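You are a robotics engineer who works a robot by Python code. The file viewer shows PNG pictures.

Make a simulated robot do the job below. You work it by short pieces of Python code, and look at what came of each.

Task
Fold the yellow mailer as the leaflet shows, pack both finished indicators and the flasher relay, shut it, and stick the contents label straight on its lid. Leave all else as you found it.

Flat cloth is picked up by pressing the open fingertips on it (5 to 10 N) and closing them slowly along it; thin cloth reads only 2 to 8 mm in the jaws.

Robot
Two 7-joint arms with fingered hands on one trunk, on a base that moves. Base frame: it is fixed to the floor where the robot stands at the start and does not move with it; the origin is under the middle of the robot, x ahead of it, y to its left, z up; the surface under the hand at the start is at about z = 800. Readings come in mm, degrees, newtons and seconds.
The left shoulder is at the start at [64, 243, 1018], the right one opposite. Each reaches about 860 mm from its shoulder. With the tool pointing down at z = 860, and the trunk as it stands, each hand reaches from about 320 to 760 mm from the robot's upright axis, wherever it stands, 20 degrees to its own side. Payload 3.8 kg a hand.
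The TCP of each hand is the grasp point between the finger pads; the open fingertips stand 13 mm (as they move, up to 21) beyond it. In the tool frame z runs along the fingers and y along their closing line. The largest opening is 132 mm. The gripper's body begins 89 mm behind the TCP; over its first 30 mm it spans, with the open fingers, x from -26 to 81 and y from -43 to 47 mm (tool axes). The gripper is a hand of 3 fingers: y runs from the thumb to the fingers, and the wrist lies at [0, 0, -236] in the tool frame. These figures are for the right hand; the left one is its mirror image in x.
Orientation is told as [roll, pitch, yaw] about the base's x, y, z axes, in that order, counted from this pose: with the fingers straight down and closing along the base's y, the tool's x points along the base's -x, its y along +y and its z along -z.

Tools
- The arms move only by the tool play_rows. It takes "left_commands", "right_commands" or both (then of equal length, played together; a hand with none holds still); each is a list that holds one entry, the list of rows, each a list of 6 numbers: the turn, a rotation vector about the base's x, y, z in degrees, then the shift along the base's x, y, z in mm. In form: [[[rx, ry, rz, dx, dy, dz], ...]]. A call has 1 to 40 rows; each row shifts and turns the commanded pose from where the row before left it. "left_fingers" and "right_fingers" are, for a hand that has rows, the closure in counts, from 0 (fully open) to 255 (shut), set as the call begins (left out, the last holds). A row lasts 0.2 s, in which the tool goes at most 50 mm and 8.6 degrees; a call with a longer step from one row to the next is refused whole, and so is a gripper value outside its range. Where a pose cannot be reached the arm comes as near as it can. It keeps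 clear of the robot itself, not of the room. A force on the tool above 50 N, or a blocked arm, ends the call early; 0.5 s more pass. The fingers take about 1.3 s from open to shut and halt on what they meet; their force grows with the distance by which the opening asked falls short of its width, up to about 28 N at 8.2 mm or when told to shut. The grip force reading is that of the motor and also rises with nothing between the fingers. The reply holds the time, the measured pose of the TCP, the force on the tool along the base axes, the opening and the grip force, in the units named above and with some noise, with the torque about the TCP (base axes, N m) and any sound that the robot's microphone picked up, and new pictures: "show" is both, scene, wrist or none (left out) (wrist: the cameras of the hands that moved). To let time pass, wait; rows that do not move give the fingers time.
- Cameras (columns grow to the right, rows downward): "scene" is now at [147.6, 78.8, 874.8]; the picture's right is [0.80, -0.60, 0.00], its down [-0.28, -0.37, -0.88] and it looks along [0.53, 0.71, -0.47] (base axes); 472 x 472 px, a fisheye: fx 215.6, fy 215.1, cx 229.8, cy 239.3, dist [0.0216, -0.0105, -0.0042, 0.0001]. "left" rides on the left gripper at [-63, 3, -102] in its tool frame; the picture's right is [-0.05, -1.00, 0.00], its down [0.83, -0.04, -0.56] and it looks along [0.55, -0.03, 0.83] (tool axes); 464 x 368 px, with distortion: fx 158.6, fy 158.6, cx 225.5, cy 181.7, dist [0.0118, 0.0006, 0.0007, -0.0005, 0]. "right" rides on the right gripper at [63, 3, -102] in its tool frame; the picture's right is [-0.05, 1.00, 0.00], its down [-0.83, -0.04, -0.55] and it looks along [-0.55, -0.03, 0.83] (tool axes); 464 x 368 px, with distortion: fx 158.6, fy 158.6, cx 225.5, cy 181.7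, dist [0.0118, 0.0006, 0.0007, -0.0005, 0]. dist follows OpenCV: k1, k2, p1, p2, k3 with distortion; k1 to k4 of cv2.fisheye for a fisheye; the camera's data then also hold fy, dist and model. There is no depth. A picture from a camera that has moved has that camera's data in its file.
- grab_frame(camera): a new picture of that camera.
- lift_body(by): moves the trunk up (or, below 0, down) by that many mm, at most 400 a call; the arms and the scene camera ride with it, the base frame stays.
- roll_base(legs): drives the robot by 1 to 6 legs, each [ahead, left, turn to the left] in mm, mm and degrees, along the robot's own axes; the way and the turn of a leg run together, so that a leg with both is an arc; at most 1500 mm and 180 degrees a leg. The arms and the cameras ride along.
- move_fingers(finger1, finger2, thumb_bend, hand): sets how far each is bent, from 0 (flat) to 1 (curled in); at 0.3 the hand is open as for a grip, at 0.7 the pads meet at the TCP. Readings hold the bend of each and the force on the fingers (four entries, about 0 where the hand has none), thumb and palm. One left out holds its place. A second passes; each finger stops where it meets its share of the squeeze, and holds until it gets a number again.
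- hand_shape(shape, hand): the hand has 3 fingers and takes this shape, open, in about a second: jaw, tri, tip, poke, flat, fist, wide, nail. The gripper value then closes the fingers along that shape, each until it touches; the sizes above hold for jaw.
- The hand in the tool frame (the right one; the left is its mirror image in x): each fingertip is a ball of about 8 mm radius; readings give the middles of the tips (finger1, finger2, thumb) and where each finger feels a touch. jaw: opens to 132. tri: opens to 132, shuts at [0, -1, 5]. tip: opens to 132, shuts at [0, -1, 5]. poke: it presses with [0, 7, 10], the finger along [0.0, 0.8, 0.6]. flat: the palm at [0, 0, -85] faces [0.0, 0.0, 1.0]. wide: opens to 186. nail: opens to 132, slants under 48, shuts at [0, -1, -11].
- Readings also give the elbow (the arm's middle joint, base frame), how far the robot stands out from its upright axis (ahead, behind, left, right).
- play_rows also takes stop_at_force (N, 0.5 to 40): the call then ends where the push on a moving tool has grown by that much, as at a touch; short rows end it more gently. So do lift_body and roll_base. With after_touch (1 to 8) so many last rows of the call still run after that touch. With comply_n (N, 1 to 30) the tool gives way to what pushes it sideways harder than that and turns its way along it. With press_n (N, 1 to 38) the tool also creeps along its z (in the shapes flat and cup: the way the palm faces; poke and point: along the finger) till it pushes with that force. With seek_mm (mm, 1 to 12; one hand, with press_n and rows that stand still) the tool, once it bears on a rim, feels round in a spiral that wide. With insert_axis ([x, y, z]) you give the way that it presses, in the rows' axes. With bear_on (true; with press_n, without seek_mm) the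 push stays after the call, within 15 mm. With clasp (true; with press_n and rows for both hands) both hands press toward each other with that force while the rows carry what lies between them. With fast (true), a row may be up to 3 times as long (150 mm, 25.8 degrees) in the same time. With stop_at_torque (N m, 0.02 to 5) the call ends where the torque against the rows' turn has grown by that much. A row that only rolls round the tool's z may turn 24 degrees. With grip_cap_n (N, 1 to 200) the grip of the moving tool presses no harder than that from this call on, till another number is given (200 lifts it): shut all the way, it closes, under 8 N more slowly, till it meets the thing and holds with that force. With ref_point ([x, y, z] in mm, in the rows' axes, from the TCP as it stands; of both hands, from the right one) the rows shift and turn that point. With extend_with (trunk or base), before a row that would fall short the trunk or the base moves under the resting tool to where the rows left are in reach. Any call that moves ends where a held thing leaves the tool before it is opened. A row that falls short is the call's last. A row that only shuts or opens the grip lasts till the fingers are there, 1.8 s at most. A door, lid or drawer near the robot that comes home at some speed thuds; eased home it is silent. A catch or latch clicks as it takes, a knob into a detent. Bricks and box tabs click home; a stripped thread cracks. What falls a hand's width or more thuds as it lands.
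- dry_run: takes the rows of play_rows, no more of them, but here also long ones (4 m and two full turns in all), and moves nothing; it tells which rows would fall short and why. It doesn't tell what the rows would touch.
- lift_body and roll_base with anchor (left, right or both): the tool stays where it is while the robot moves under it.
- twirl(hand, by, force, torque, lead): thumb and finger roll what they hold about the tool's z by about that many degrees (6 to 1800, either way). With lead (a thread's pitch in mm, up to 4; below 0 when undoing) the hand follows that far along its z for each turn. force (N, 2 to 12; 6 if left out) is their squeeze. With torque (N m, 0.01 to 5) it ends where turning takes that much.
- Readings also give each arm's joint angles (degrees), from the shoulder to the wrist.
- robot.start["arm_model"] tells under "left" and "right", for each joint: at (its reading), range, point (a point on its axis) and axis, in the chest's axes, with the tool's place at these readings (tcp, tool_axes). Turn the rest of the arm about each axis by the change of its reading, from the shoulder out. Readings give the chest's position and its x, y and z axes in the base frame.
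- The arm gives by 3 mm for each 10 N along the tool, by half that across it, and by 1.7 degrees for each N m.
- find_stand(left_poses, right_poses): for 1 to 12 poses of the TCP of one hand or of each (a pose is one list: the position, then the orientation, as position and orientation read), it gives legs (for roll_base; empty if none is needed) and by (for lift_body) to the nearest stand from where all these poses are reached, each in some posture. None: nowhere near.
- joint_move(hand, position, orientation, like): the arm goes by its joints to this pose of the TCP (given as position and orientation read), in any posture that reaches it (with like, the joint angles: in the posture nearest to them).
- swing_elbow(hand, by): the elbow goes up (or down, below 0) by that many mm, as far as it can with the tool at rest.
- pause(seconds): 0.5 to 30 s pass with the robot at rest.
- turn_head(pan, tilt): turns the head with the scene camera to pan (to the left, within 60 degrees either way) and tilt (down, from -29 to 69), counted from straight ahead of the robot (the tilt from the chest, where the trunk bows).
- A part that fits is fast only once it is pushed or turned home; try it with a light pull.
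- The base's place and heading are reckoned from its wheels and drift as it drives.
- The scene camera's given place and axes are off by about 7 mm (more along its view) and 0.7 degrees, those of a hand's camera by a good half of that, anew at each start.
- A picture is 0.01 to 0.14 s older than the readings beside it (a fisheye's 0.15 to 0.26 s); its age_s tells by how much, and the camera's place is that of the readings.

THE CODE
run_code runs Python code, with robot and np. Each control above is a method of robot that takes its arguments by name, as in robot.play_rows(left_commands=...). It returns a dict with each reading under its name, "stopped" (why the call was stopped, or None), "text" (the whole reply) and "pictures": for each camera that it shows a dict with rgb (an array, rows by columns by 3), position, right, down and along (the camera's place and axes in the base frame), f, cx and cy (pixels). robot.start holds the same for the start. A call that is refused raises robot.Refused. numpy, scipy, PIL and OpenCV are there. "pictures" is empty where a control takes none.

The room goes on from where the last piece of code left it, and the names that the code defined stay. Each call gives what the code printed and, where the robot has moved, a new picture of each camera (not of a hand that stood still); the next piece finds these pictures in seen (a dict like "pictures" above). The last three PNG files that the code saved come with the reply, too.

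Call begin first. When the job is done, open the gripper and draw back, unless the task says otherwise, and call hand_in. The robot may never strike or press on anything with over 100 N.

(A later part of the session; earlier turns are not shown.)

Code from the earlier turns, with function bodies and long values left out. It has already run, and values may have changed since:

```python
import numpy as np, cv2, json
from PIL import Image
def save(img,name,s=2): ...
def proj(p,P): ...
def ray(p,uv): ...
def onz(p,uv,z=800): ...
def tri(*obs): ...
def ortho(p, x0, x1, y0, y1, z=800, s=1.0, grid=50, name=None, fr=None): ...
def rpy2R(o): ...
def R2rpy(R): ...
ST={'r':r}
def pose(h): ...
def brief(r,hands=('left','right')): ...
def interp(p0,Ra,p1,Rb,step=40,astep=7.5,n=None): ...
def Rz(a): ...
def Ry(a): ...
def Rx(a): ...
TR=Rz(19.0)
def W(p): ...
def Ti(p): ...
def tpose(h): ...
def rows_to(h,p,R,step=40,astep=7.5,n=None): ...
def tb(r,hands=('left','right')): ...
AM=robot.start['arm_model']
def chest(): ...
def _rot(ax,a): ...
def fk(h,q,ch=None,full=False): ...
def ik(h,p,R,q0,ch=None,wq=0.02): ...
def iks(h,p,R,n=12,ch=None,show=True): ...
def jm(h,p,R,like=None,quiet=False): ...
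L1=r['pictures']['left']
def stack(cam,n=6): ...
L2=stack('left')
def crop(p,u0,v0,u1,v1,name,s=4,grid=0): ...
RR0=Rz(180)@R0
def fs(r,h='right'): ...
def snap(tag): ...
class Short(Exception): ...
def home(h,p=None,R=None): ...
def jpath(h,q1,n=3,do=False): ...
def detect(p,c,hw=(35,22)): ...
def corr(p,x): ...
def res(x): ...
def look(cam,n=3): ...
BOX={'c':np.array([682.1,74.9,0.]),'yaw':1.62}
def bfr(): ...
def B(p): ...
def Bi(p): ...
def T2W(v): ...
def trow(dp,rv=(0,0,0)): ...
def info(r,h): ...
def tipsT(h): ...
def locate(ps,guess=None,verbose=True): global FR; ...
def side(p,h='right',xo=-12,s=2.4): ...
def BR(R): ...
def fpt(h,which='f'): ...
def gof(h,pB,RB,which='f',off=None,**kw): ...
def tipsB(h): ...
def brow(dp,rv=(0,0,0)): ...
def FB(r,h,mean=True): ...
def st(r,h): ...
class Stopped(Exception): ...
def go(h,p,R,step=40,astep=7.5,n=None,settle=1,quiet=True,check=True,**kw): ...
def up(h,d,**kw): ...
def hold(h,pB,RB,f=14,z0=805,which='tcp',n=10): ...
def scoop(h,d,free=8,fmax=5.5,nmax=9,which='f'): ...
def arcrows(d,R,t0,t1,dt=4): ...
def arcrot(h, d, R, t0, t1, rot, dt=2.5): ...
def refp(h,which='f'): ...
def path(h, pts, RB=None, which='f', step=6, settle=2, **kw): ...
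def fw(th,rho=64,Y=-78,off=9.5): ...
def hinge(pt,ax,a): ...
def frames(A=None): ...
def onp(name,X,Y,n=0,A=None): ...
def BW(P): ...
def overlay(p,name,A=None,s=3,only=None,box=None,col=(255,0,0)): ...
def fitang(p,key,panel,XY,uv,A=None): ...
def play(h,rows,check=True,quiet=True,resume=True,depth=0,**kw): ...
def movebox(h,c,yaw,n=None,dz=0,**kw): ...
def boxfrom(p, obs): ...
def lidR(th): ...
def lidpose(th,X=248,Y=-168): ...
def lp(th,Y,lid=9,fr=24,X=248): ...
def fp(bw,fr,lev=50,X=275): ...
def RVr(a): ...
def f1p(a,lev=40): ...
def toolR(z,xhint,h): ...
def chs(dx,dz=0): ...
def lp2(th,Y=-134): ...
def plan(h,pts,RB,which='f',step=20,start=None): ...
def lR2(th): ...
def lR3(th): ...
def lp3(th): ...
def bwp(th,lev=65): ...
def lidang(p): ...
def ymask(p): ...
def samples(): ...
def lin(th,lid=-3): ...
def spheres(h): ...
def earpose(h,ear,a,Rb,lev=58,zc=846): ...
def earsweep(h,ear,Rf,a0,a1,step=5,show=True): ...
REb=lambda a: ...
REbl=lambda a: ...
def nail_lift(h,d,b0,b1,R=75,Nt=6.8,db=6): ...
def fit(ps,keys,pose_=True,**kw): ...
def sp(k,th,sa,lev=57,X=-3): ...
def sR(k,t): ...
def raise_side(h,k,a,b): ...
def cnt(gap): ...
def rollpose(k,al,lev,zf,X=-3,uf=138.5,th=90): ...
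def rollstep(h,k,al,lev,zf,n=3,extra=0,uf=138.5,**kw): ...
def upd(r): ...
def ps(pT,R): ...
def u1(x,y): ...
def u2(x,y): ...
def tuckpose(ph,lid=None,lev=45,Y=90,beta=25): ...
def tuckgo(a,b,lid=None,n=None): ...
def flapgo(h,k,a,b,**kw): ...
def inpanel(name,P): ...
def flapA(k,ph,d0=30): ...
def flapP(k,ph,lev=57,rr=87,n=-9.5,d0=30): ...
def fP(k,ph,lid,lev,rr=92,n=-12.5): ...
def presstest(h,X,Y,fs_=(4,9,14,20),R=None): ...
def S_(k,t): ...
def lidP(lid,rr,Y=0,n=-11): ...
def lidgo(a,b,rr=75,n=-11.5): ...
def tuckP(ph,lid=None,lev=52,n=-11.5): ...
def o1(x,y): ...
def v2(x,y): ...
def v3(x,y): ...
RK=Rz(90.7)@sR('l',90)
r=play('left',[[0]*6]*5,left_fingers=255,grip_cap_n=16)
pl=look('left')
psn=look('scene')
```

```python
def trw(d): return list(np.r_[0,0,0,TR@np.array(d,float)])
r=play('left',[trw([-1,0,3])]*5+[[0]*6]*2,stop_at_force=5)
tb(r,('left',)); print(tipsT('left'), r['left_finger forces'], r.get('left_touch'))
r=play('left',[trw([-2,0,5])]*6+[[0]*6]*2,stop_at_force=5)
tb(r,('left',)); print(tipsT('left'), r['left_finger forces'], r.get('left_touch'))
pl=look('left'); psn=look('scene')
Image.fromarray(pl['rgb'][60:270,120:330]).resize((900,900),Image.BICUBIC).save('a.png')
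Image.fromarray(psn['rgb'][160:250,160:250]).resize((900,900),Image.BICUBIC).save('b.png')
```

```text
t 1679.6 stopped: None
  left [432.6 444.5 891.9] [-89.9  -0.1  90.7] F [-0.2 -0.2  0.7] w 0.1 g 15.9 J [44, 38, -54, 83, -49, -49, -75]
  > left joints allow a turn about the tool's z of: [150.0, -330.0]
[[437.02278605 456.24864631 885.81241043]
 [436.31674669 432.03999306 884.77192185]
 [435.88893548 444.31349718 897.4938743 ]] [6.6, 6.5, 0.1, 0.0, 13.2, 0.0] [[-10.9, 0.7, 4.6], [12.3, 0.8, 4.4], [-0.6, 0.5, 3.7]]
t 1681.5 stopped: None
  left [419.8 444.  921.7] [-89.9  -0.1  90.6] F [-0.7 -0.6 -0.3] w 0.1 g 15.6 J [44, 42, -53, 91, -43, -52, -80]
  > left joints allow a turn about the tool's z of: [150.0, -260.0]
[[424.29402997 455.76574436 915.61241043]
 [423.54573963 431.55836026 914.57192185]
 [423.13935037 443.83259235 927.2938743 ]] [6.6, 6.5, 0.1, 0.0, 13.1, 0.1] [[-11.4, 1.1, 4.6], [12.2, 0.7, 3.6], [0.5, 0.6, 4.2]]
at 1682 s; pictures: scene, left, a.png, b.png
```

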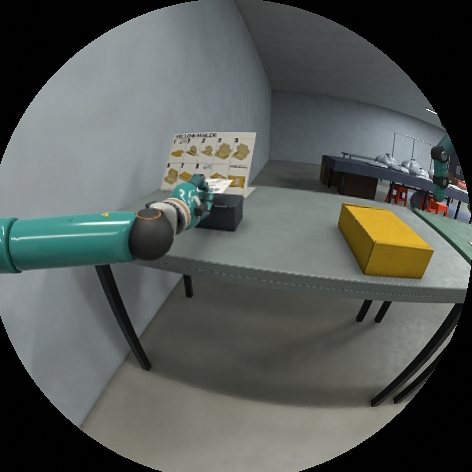

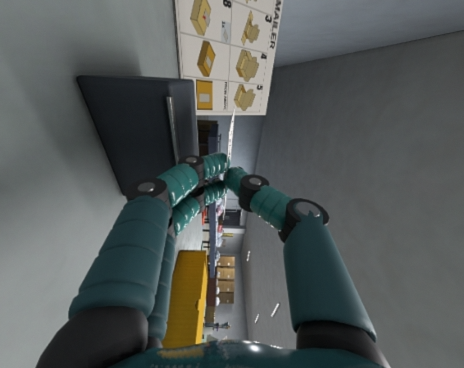

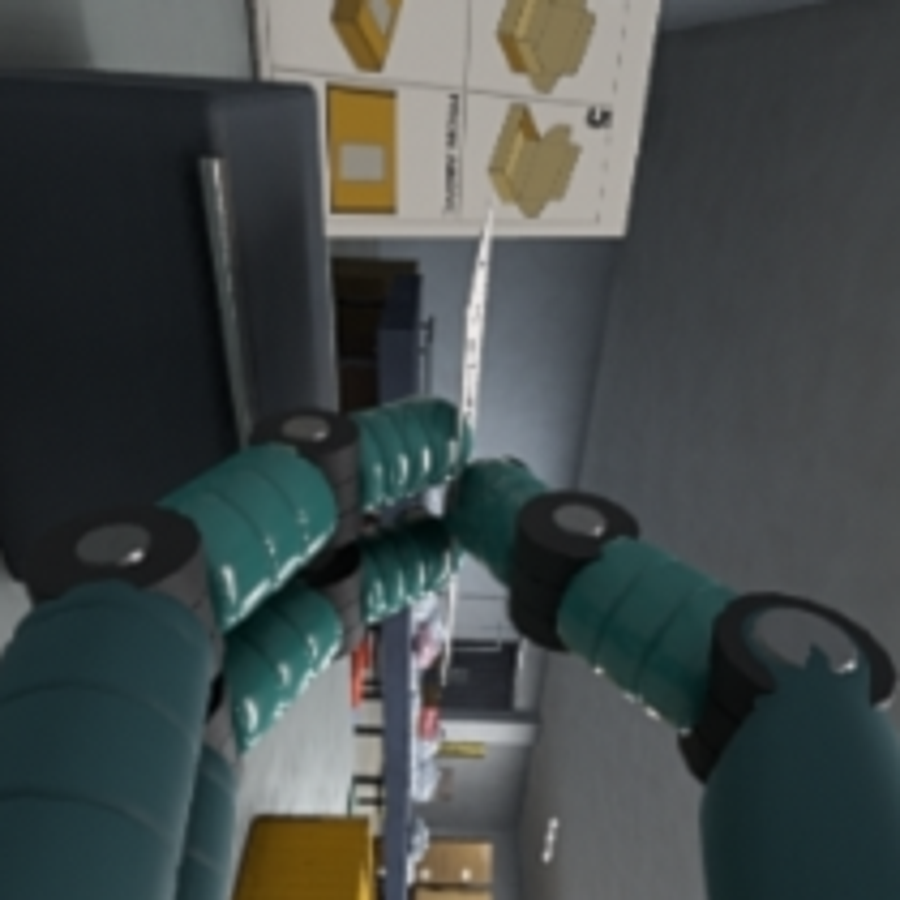

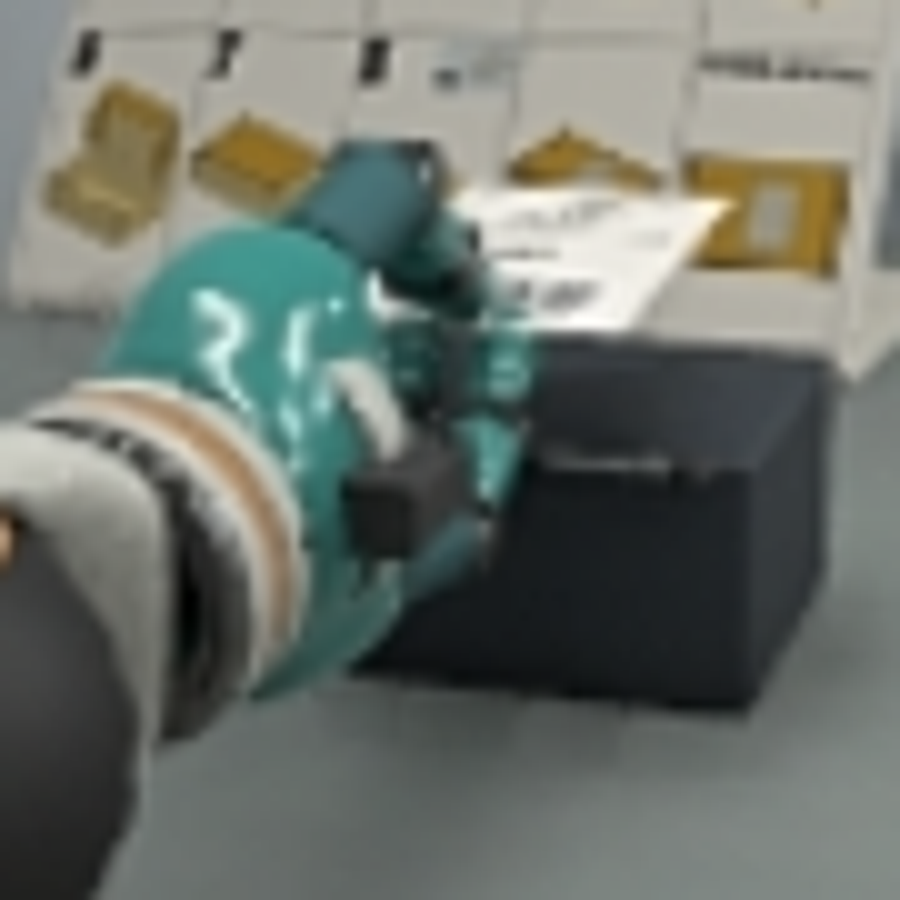

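```python
r=go('left',[390,444,1010],RK,step=10,settle=2)
tb(r,('left',)); print(r['left_finger forces'])
print(AM['left']['range']); print({k:v for k,v in r.items() if 'chest' in k or 'robot' in k or 'trunk' in k or 'stands' in k})
print(r['text'])
base_now=np.array([-243,247,0.])
for bs in ([-33,-15],[-33,80],[-33,160],[-80,160],[-33,240]):
    d=np.r_[bs,0]-base_now
    for th in (28,):
        pT=B([-42,-20,930]); R=BR(S_('l',90-th))
        q,e,ea=ik('left',pT-d,R,[80,80,-85,90,-40,60,-82])
        el=Ti(fk('left',q,None,True)[2][3])+d
        q2,e2,ea2=ik('right',B([45,-20,895])-d,BR(S_('r',15)),ST['r']['right_joint angles'])
        print(bs,th,np.round(q),round(e,1),round(ea,1),np.round(el),'| R',np.round(q2),round(e2,1),round(ea2,1))
print(np.round(BR(S_('l',62)),2)); print(np.round(BR(S_('r',15)),2)); print(np.round(RR0,2))
```

```text
t 1684.0 stopped: None
  left [ 390.4  443.8 1009.4] [-89.8  -0.1  91.1] F [-0.7  0.  -0.3] w 0.1 g 16.7 J [46, 49, -49, 109, -29, -61, -93]
  > left joints allow a turn about the tool's z of: [150.0, -200.0]
[6.5, 6.5, 0.1, 0.1, 13.0, 0.1]
[[-66.0, 170.0], [-23.0, 147.0], [-147.0, 147.0], [2.0, 144.0], [-164.0, 164.0], [-115.0, 115.0], [-172.0, 172.0]]
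{'trunk travel left (down, up)': [-473.0, 9.0], 'robot x, y, heading': [-310.5, 154.6, 18.4], 'stands out': [647.0, 280.0, 514.0, 492.0], 'chest position': [-318.6, 150.6, 1177.1], 'chest axes': [[0.9358, 0.312, -0.1643], [-0.3163, 0.9487, 0.0], [0.1558, 0.052, 0.9864]]}
t: 1684.0
left_position: [224.7, 546.7, 1009.4]
left_orientation: [-89.8, -0.1, 110.1]
left_wrist_force: [-0.7, -0.2, -0.3]
left_mean force: [-0.49, 0.16, -0.46]
left_torque: [0.0, 0.03, 0.0]
left_grip_width: 0.1
left_gripper_force: 16.7
left_shape: jaw
left_bend: [0.71, 0.71, 0.71]
left_finger forces: [6.5, 6.5, 0.1, 0.1, 13.0, 0.1]
left_fingertips: [[-11.7, 6.1, 4.6], [12.5, 7.1, 3.6], [0.2, -5.6, 3.3]]
left_touch: [[-10.9, 1.4, 4.1], [13.1, 0.3, 4.5], [-0.5, 0.1, 3.0]]
left_joint angles: [46.3, 49.2, -49.4, 109.3, -29.3, -61.0, -93.1]
left_elbow: [-241.7, 642.2, 1013.2]
right_position: [205.8, 73.4, 1020.0]
right_orientation: [0.0, -0.2, -161.2]
right_wrist_force: [-0.3, 0.5, -0.3]
right_mean force: [0.14, -0.23, 0.33]
right_torque: [0.01, 0.02, 0.03]
right_grip_width: 75.8
right_gripper_force: 0.1
right_shape: jaw
right_bend: [0.47, 0.47, 0.47]
right_finger forces: [0.0, 0.0, 0.0, 0.0, 0.0, 0.0]
right_fingertips: [[11.9, 46.0, 5.4], [-12.2, 45.6, 6.8], [0.4, -46.9, 3.3]]
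right_joint angles: [129.8, 66.8, -123.0, 101.7, -59.7, 66.1, -46.9]
right_elbow: [56.3, -160.9, 1366.1]
left joints allow a turn about the tool's z of: [150.0, -200.0]
trunk travel left (down, up): [-473.0, 9.0]
robot x, y, heading: [-310.5, 154.6, 18.4]
stands out: [647.0, 280.0, 514.0, 492.0]
chest position: [-318.6, 150.6, 1177.1]
chest axes: [[0.9358, 0.312, -0.1643], [-0.3163, 0.9487, 0.0], [0.1558, 0.052, 0.9864]]
head pan, tilt: [15.0, 28.0]
[-33, -15] 28 [ 72.  62. -77.  95. -32.  36. -82.] 0.0 0.0 [ 238.  438. 1137.] | R [ 112.   40. -114.   88.  -56.   45.  -42.] 0.0 0.0
[-33, 80] 28 [ 79.  50. -82.  93. -37.  26. -72.] 0.0 0.0 [ 280.  474. 1135.] | R [ 110.   53. -116.   93.  -57.   46.  -51.] 0.0 0.0
[-33, 160] 28 [ 85.  39. -87.  88. -38.  20. -66.] 0.0 0.0 [ 309.  490. 1139.] | R [ 108.   63. -117.   93.  -55.   49.  -61.] 0.0 0.0
[-80, 160] 28 [ 83.  34. -82.  74. -37.  30. -71.] 0.0 0.0 [ 265.  468. 1123.] | R [ 105.   57. -114.   79.  -51.   54.  -68.] 0.0 0.0
[-33, 240] 28 [ 89.  27. -90.  78. -37.  17. -63.] 0.0 0.0 [ 322.  497. 1141.] | R [ 106.   70. -118.   89.  -53.   52.  -74.] 0.0 0.0
[[-1.   -0.02  0.05]
 [-0.05  0.47 -0.88]
 [ 0.   -0.88 -0.47]]
[[ 1.    0.05 -0.01]
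 [ 0.05 -0.96  0.26]
 [-0.   -0.26 -0.97]]
[[ 1. -0.  0.]
 [-0. -1.  0.]
 [ 0.  0. -1.]]
at 1684 s; pictures: scene, left
```

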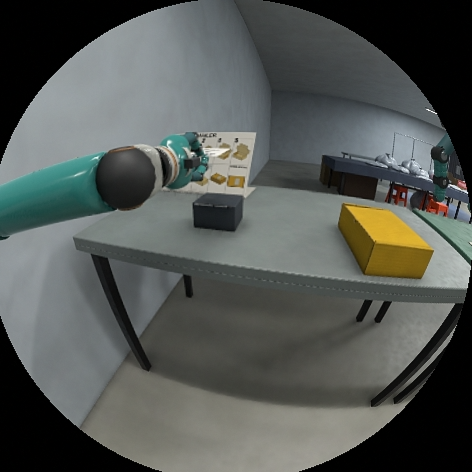

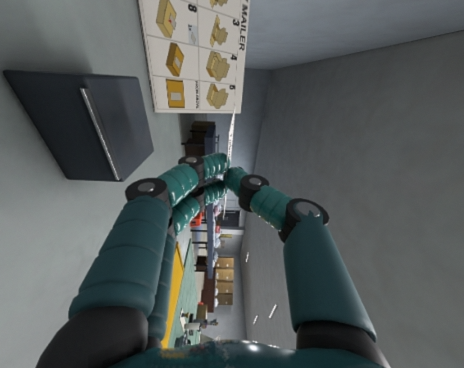

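```python
cands=[]
def scan(name,v,depth=0):
    if isinstance(v,dict):
        if 'rgb' in v and 'position' in v: cands.append((name,v)); return
        if depth<2:
            for k,x in list(v.items())[:60]: scan(f'{name}[{k}]',x,depth+1)
    elif isinstance(v,(list,tuple)) and depth<2 and len(v)<60:
        for i,x in enumerate(v): scan(f'{name}[{i}]',x,depth+1)
for k,v in list(globals().items()):
    if k!='cands': scan(k,v)
L=np.array([790,500,880.])
out=[]
for n,p in cands:
    c=Ti(np.array(p['position'])); d=np.linalg.norm(c-L)
    out.append((d,n,np.round(c)))
for o in sorted(out,key=lambda a:a[0])[:12]: print(o)
import os; print([f for f in os.listdir('.') if f.endswith(('png','npy','pkl'))])
```

```text
(np.float64(234.97819310510167), 'L2', array([ 658.,  585., 1055.]))
(np.float64(282.88956169538125), 'L1', array([ 631.,  581., 1099.]))
(np.float64(314.7715099725977), 'l2', array([ 534.,  547., 1056.]))
(np.float64(332.89280831054253), 'l1', array([ 520.,  448., 1068.]))
(np.float64(386.4566466179085), 'pa', array([485., 294., 997.]))
(np.float64(416.9656923546555), 'CAL[left][3]', array([ 536.,  198., 1016.]))
(np.float64(420.9654969817595), 'CAL[left][5]', array([ 594.,  194., 1092.]))
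(np.float64(435.9147105465688), 'CAL[left][1]', array([ 597.,  136., 1021.]))
(np.float64(451.11421297256476), 'CAL[left][7]', array([604., 106., 997.]))
(np.float64(456.7274509599553), 'pb', array([ 494.,  173., 1000.]))
(np.float64(471.39290279214333), 'pl', array([320., 508., 918.]))
(np.float64(475.4854251167096), 'CAL[right][2]', array([ 593.,   91., 1021.]))
['a.png', 'c.png', 'b.png']
at 1684 s; pictures: none, as the robot has not moved
```

```python
Image.fromarray(L2['rgb']).resize((1392,1104),Image.LANCZOS).save('a.png')
Image.fromarray(L1['rgb']).resize((1392,1104),Image.LANCZOS).save('b.png')
```

```text
at 1684 s; pictures: a.png, b.png
```

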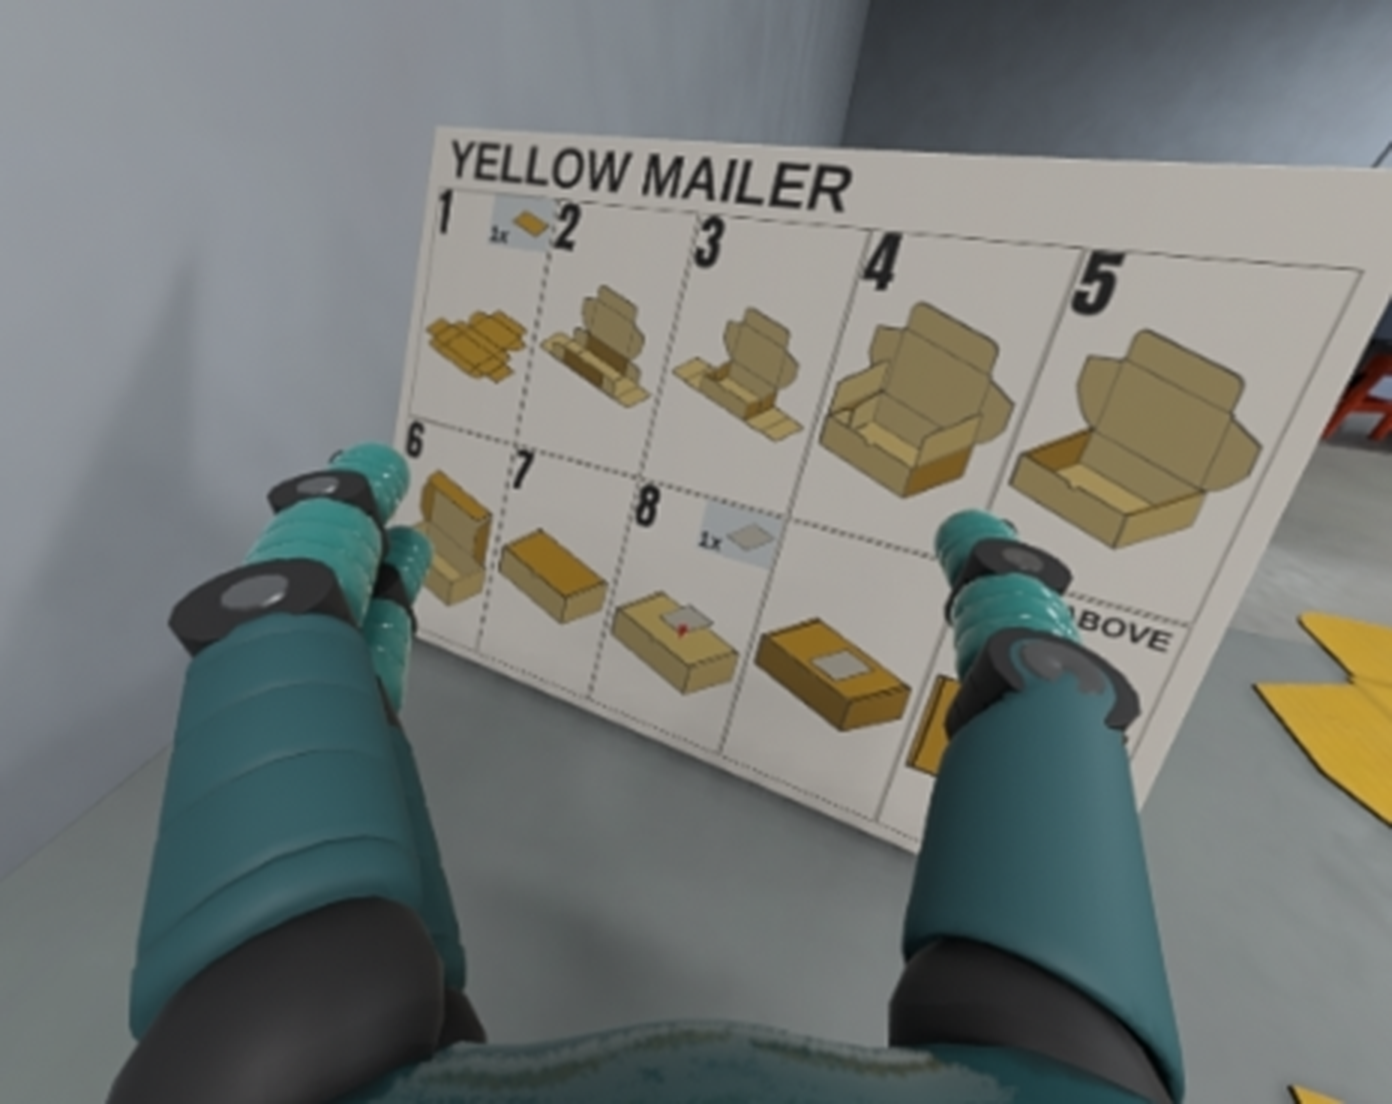

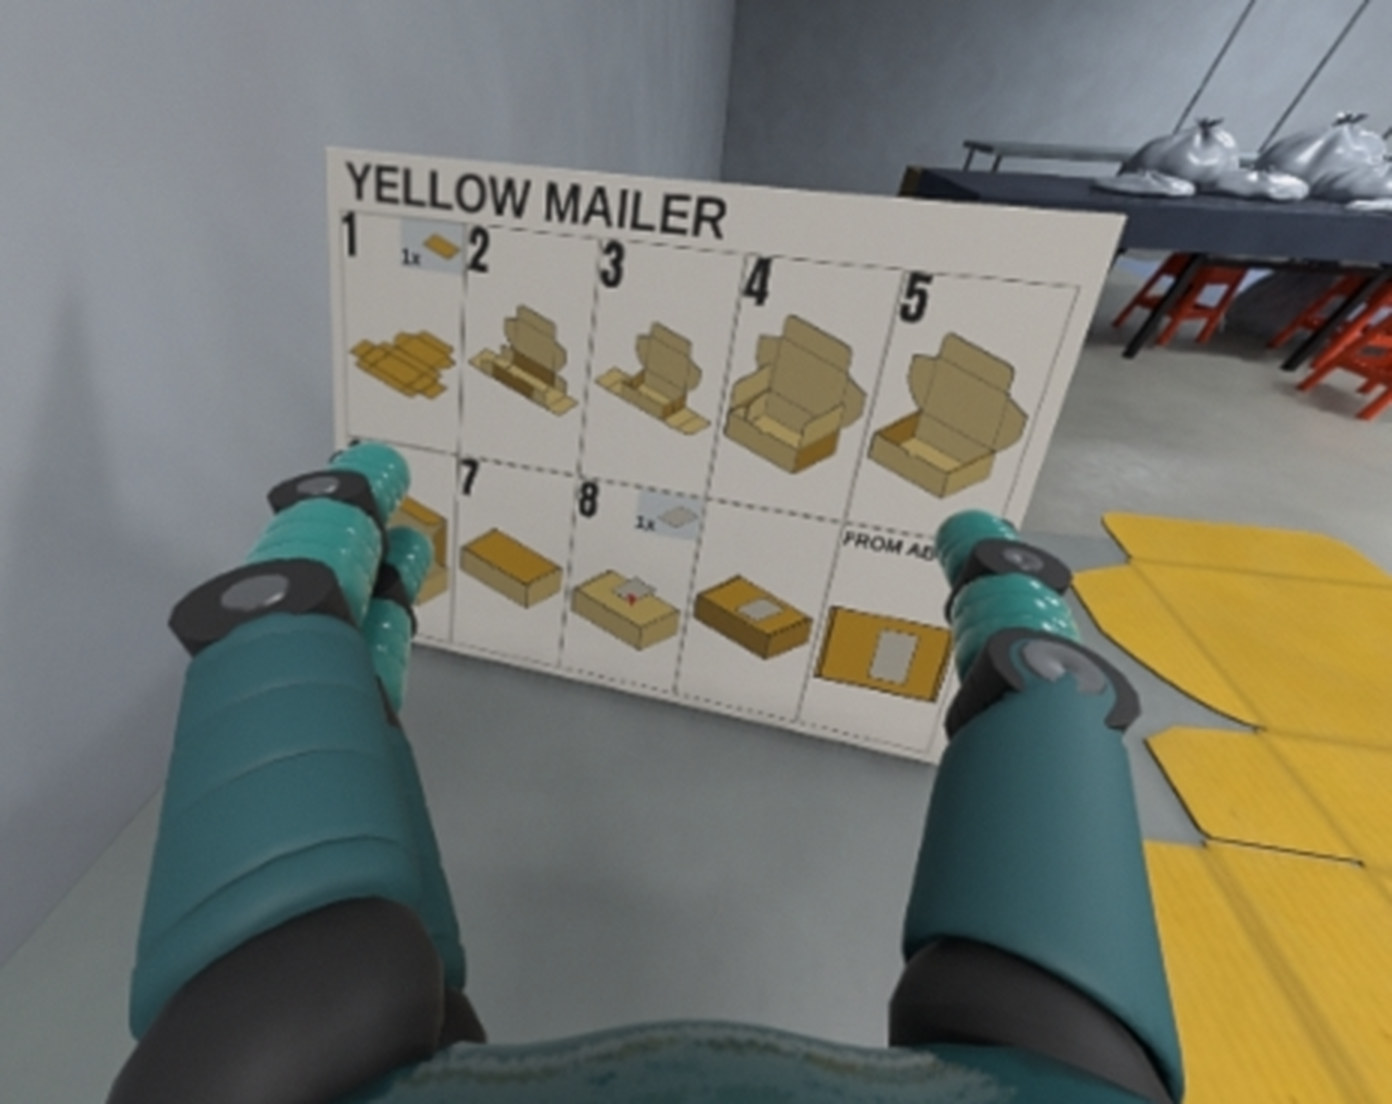

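```python
r=upd(robot.roll_base(legs=[[100,-262,0],[110,0,0]]))
tb(r,('left','right')); print(r['left_finger forces'], r['robot x, y, heading'], Ti(np.r_[r['robot x, y, heading'][:2],0]))
r=upd(robot.turn_head(pan=0,tilt=35))
psn=look('scene'); Image.fromarray(psn['rgb']).resize((944,944),Image.BICUBIC).save('a.png')
print(Ti(np.array(psn['position'])))
```

```text
t 1688.3 stopped: None
  left [ 594.5  182.6 1010.9] [-90.3   0.2  91.2] F [-0.3  1.4 -0.9] w 0.1 g 16.1 J [46, 49, -49, 109, -30, -61, -92]
  right [ 424.6 -260.  1021.8] [ 0.000e+00 -1.000e-01  1.799e+02] F [-0.1 -0.2  0.7] w 75.8 g 0.1 J [130, 67, -123, 102, -60, 66, -47]
[6.7, 6.4, 0.0, 0.0, 13.0, 0.1] [-28.5, -26.0, 18.5] [-35.41205142 -15.30479056   0.        ]
[ 167.18875522  -22.36991374 1039.51269729]
at 1689 s; pictures: scene, right, left, a.png
```

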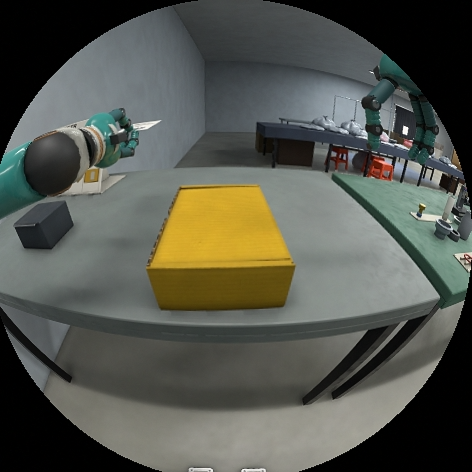

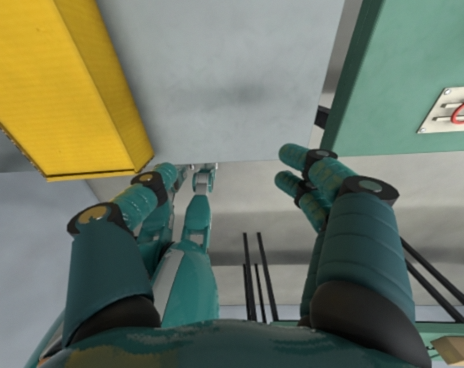

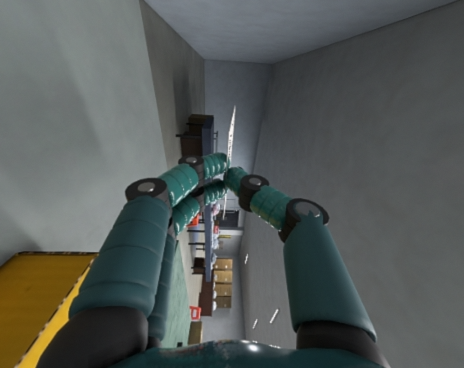

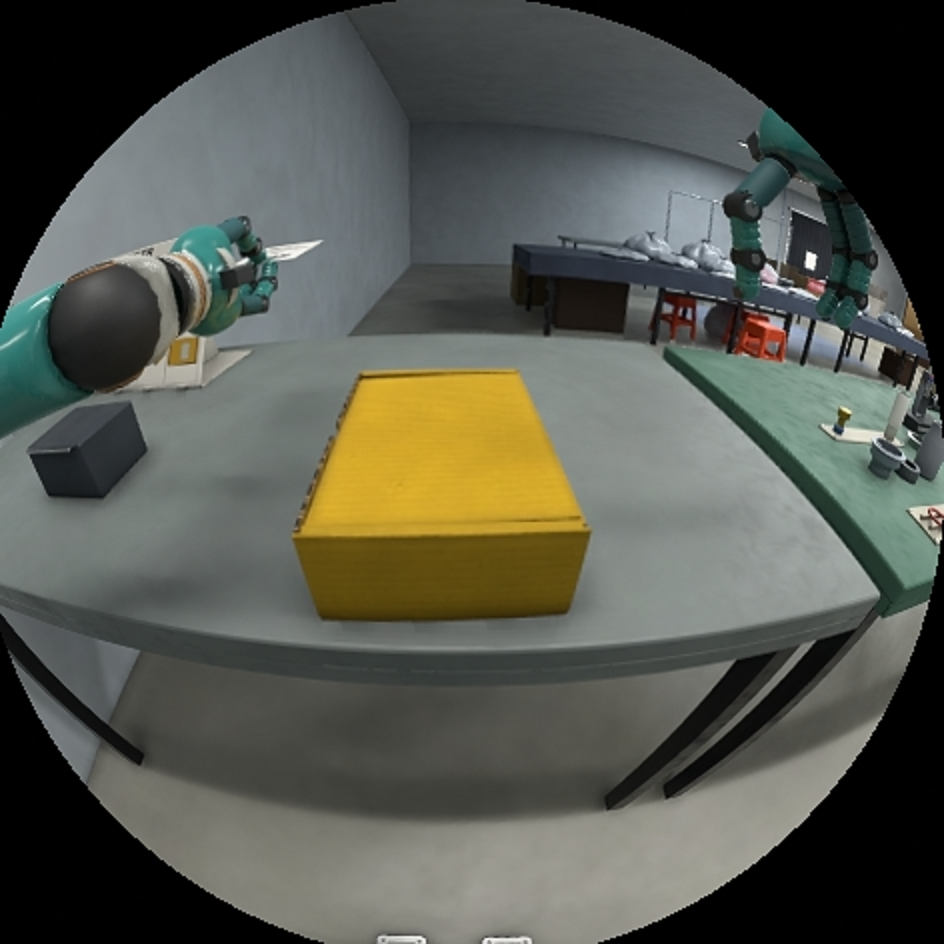

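```python
r=go('right',[420,-20,1000],Rz(3)@Ry(-25)@RR0,step=30,settle=2,right_fingers=0)
tb(r,('right',))
pr=look('right'); psn=look('scene')
print(Ti(np.array(pr['position'])))
Image.fromarray(pr['rgb']).resize((928,736),Image.BICUBIC).save('a.png')
ortho(pr,-120,120,-160,160,z=881,s=3,grid=20,name='b.png',fr=bfr())
ortho(psn,-120,120,-160,160,z=881,s=3,grid=20,name='c.png',fr=bfr())
print(bfr(), BOX)
```

```text
t 1691.8 stopped: None
  right [ 420.   -18.9 1000.4] [-1.00e-01  2.48e+01 -1.77e+02] F [0.3 0.1 0.7] w 132.0 g 0.0 J [138, 33, -120, 111, -88, 46, 8]
  > right joints allow a turn about the tool's z of: [190.0, -180.0]
[ 430.08587191  -23.01712443 1117.95332237]
(array([452.19413355, 147.33840382,   0.        ]), array([[ 0.3748269 ,  0.92709482,  0.        ],
       [-0.92709482,  0.3748269 ,  0.        ],
       [ 0.        ,  0.        ,  1.        ]])) {'c': array([475.52664526,  -7.9088118 ,   0.        ]), 'yaw': np.float64(-86.98638566039243)}
at 1692 s; pictures: scene, right, a.png, b.png, c.png
```

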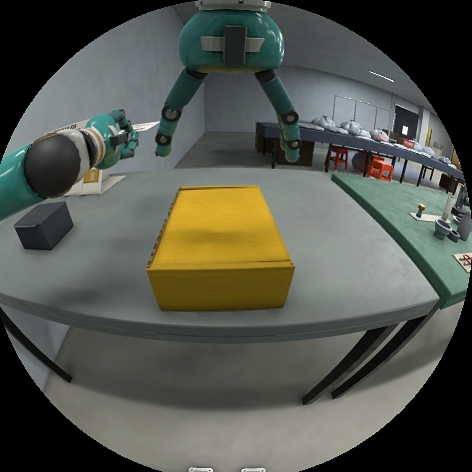

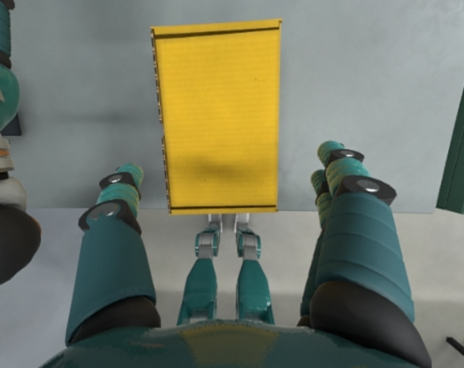

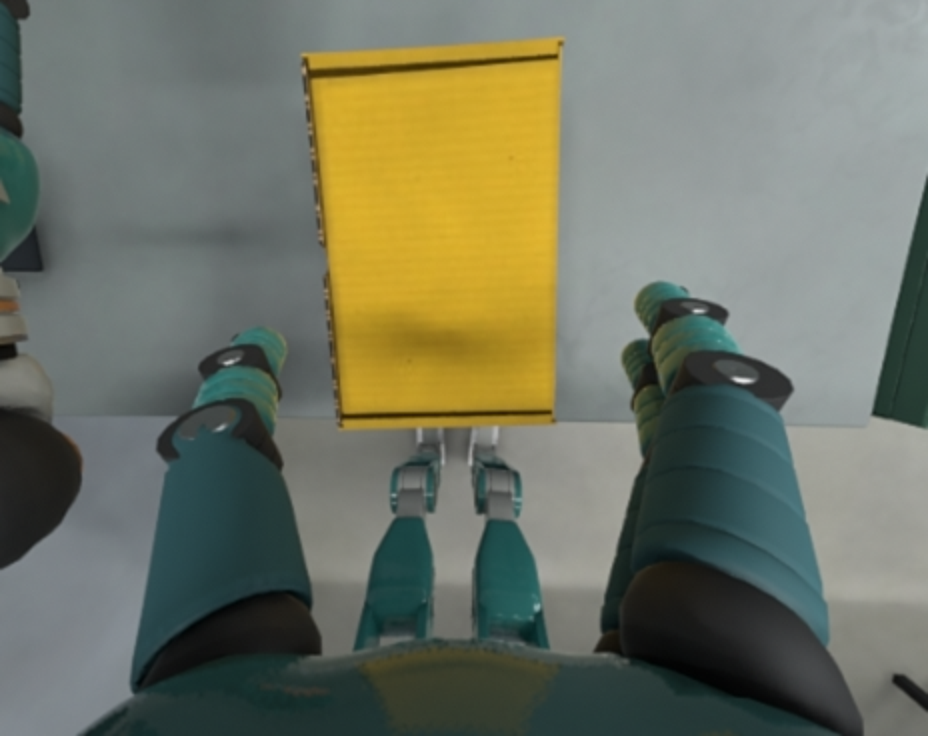

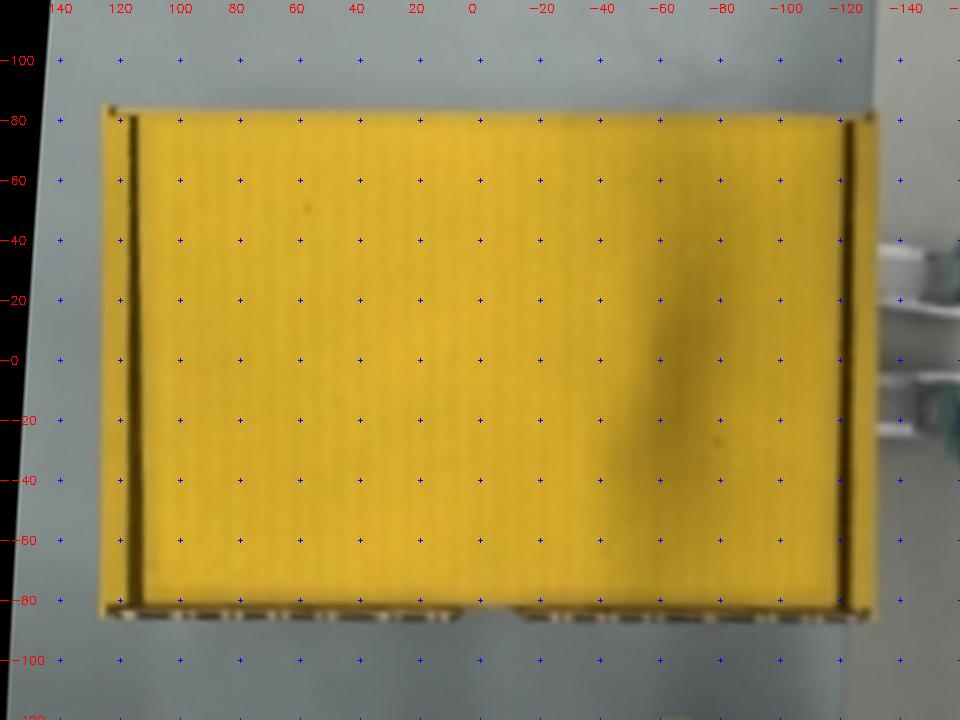

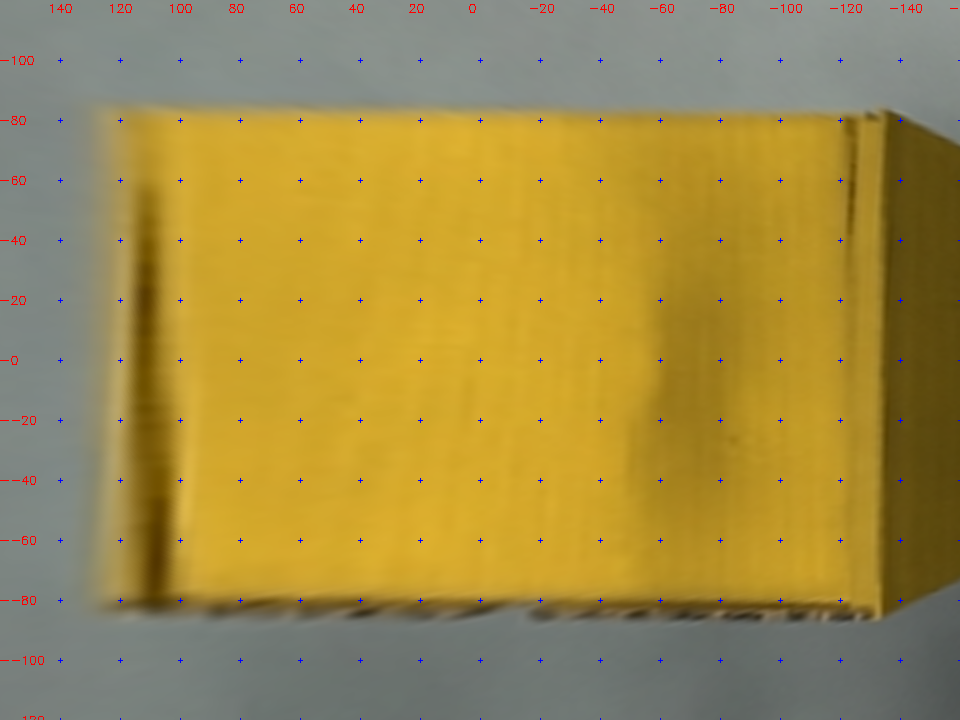

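```python
c=B([-1,-3,0]); BOX['c']=np.array([c[0],c[1],0.]); BOX['yaw']=BOX['yaw']-0.35; print(BOX)
ortho(pr,-120,120,-160,160,z=881,s=3,grid=20,name='b.png',fr=bfr())
r=go('right',[430,-220,1040],Rz(3)@RR0,step=30,settle=1)
pT=B([-110,-20,1010]); R=BR(S_('l',62))
q,e,ea=ik('left',pT,R,[72,62,-77,95,-32,36,-82]); print(np.round(q),e,ea,pT)
QL1=q
jpath('left',q,n=4)
```

```text
{'c': array([472.47822081,  -7.06791446,   0.        ]), 'yaw': np.float64(-87.33638566039242)}
[ 75.  74. -73.  98. -27.  46. -80.] 0.001288735990637424 0.00033324526127821095 [ 447.3878984   101.88379833 1010.        ]
0.12 [ 603.  141. 1024.] [-91.  -3.  79.]
0.25 [ 600.  105. 1031.] [-91.  -6.  66.]
0.38 [ 587.   77. 1031.] [-88.  -9.  54.]
0.5 [ 568.   60. 1027.] [-84. -10.  42.]
0.62 [ 543.   54. 1021.] [-79. -10.  31.]
0.75 [ 513.   60. 1015.] [-73.  -8.  20.]
0.88 [ 481.   76. 1010.] [-67.  -5.  11.]
1.0 [ 447.  102. 1010.] [-62.  -0.   3.]
at 1694 s; pictures: scene, right, b.png
```

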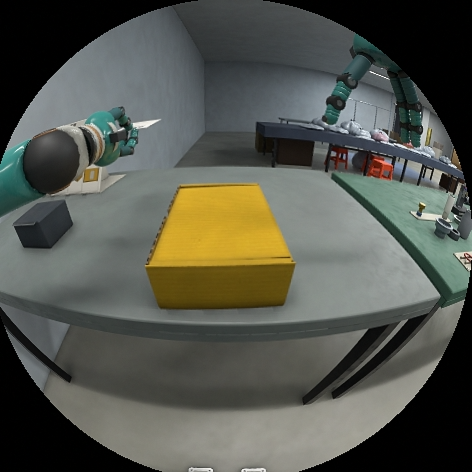

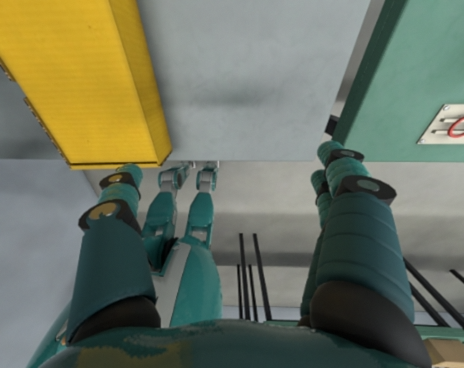

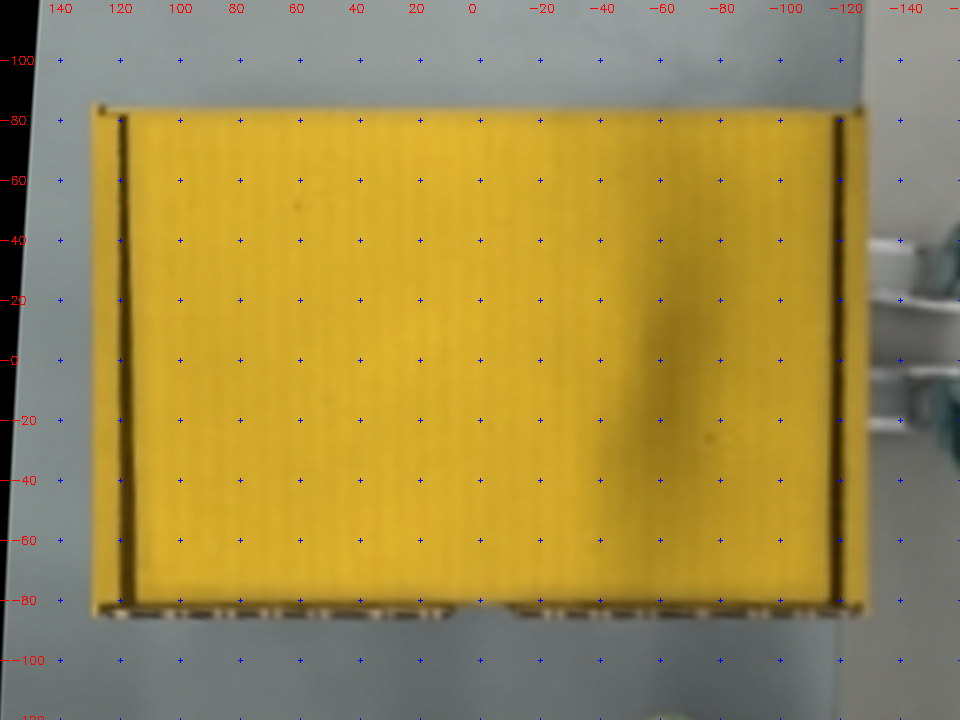

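```python
r=jpath('left',QL1,n=3,do=True)
print(r['left_finger forces'], r['left_fingertips'])
pl=look('left'); psn=look('scene')
Image.fromarray(pl['rgb']).resize((928,736),Image.BICUBIC).save('a.png')
Image.fromarray(psn['rgb']).resize((944,944),Image.BICUBIC).save('b.png')
```

```text
t 1698.1 stopped: None
  left [ 448.   103.2 1012.1] [-62.1  -0.3   2.6] F [0.2 0.3 0.3] w 0.1 g 15.6 J [76, 74, -73, 98, -27, 46, -81]
[7.0, 6.7, 0.0, 0.0, 13.8, 0.0] [[-11.7, 6.1, 4.6], [12.0, 5.7, 4.5], [0.2, -5.6, 3.3]]
at 1698 s; pictures: scene, left, a.png, b.png
```

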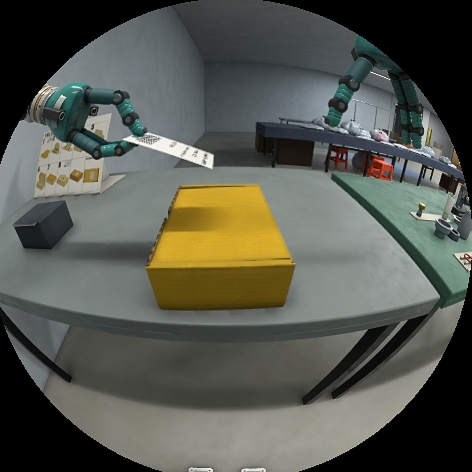

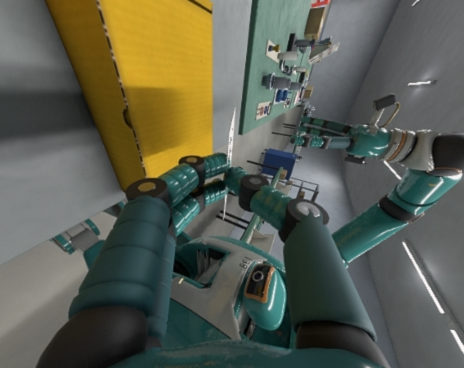

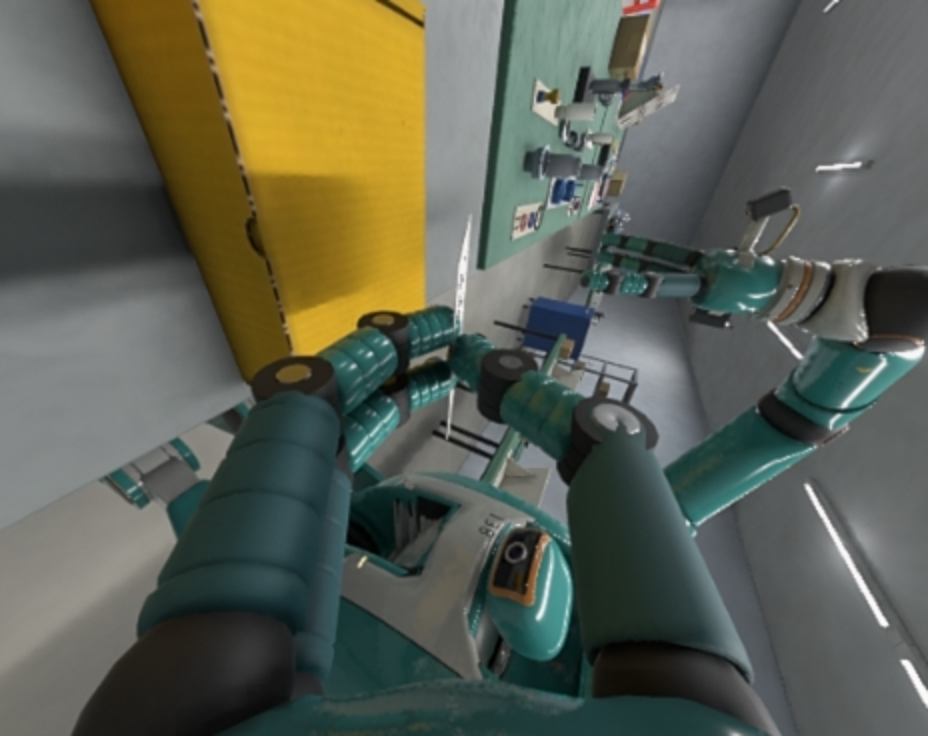

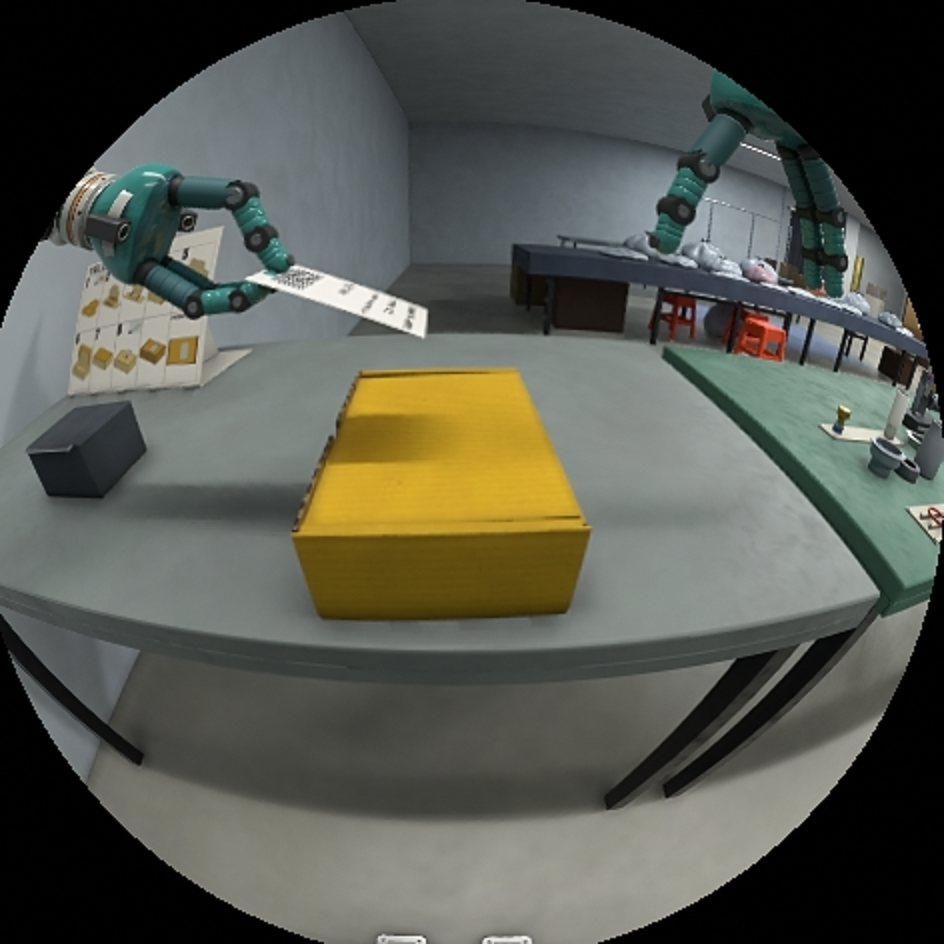

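```python
r=go('left',B([-46,-20,950]),BR(S_('l',64)),step=12,settle=2)
tb(r,('left',))
r=go('right',B([75,-50,1010]),BR(S_('r',8))@Ry(15),step=25,settle=2)
tb(r,('right',))
pr=look('right'); psn=look('scene'); pl=look('left')
print(Bi(Ti(np.array(pr['position']))))
Image.fromarray(pr['rgb']).resize((1392,1104),Image.BICUBIC).save('a.png')
Image.fromarray(psn['rgb'][120:300,130:310]).resize((1080,1080),Image.BICUBIC).save('b.png')
```

```text
t 1700.3 stopped: None
  left [451.2  38.1 951.4] [-63.8  -0.2   2.8] F [-0.5  0.5 -0.1] w 0.1 g 16.5 J [72, 63, -75, 96, -30, 37, -82]
  > left joints allow a turn about the tool's z of: [110.0, -320.0]
t 1702.2 stopped: None
  right [ 426.2  -86.  1008.9] [  -8.2   14.5 -179.4] F [-0.3 -0.2  0.7] w 132.0 g 0.2 J [133, 50, -120, 111, -73, 43, -17]
  > right joints allow a turn about the tool's z of: [210.0, -160.0]
[  94.73922475  -19.09109806 1120.42157074]
at 1702 s; pictures: scene, right, left, a.png, b.png
```

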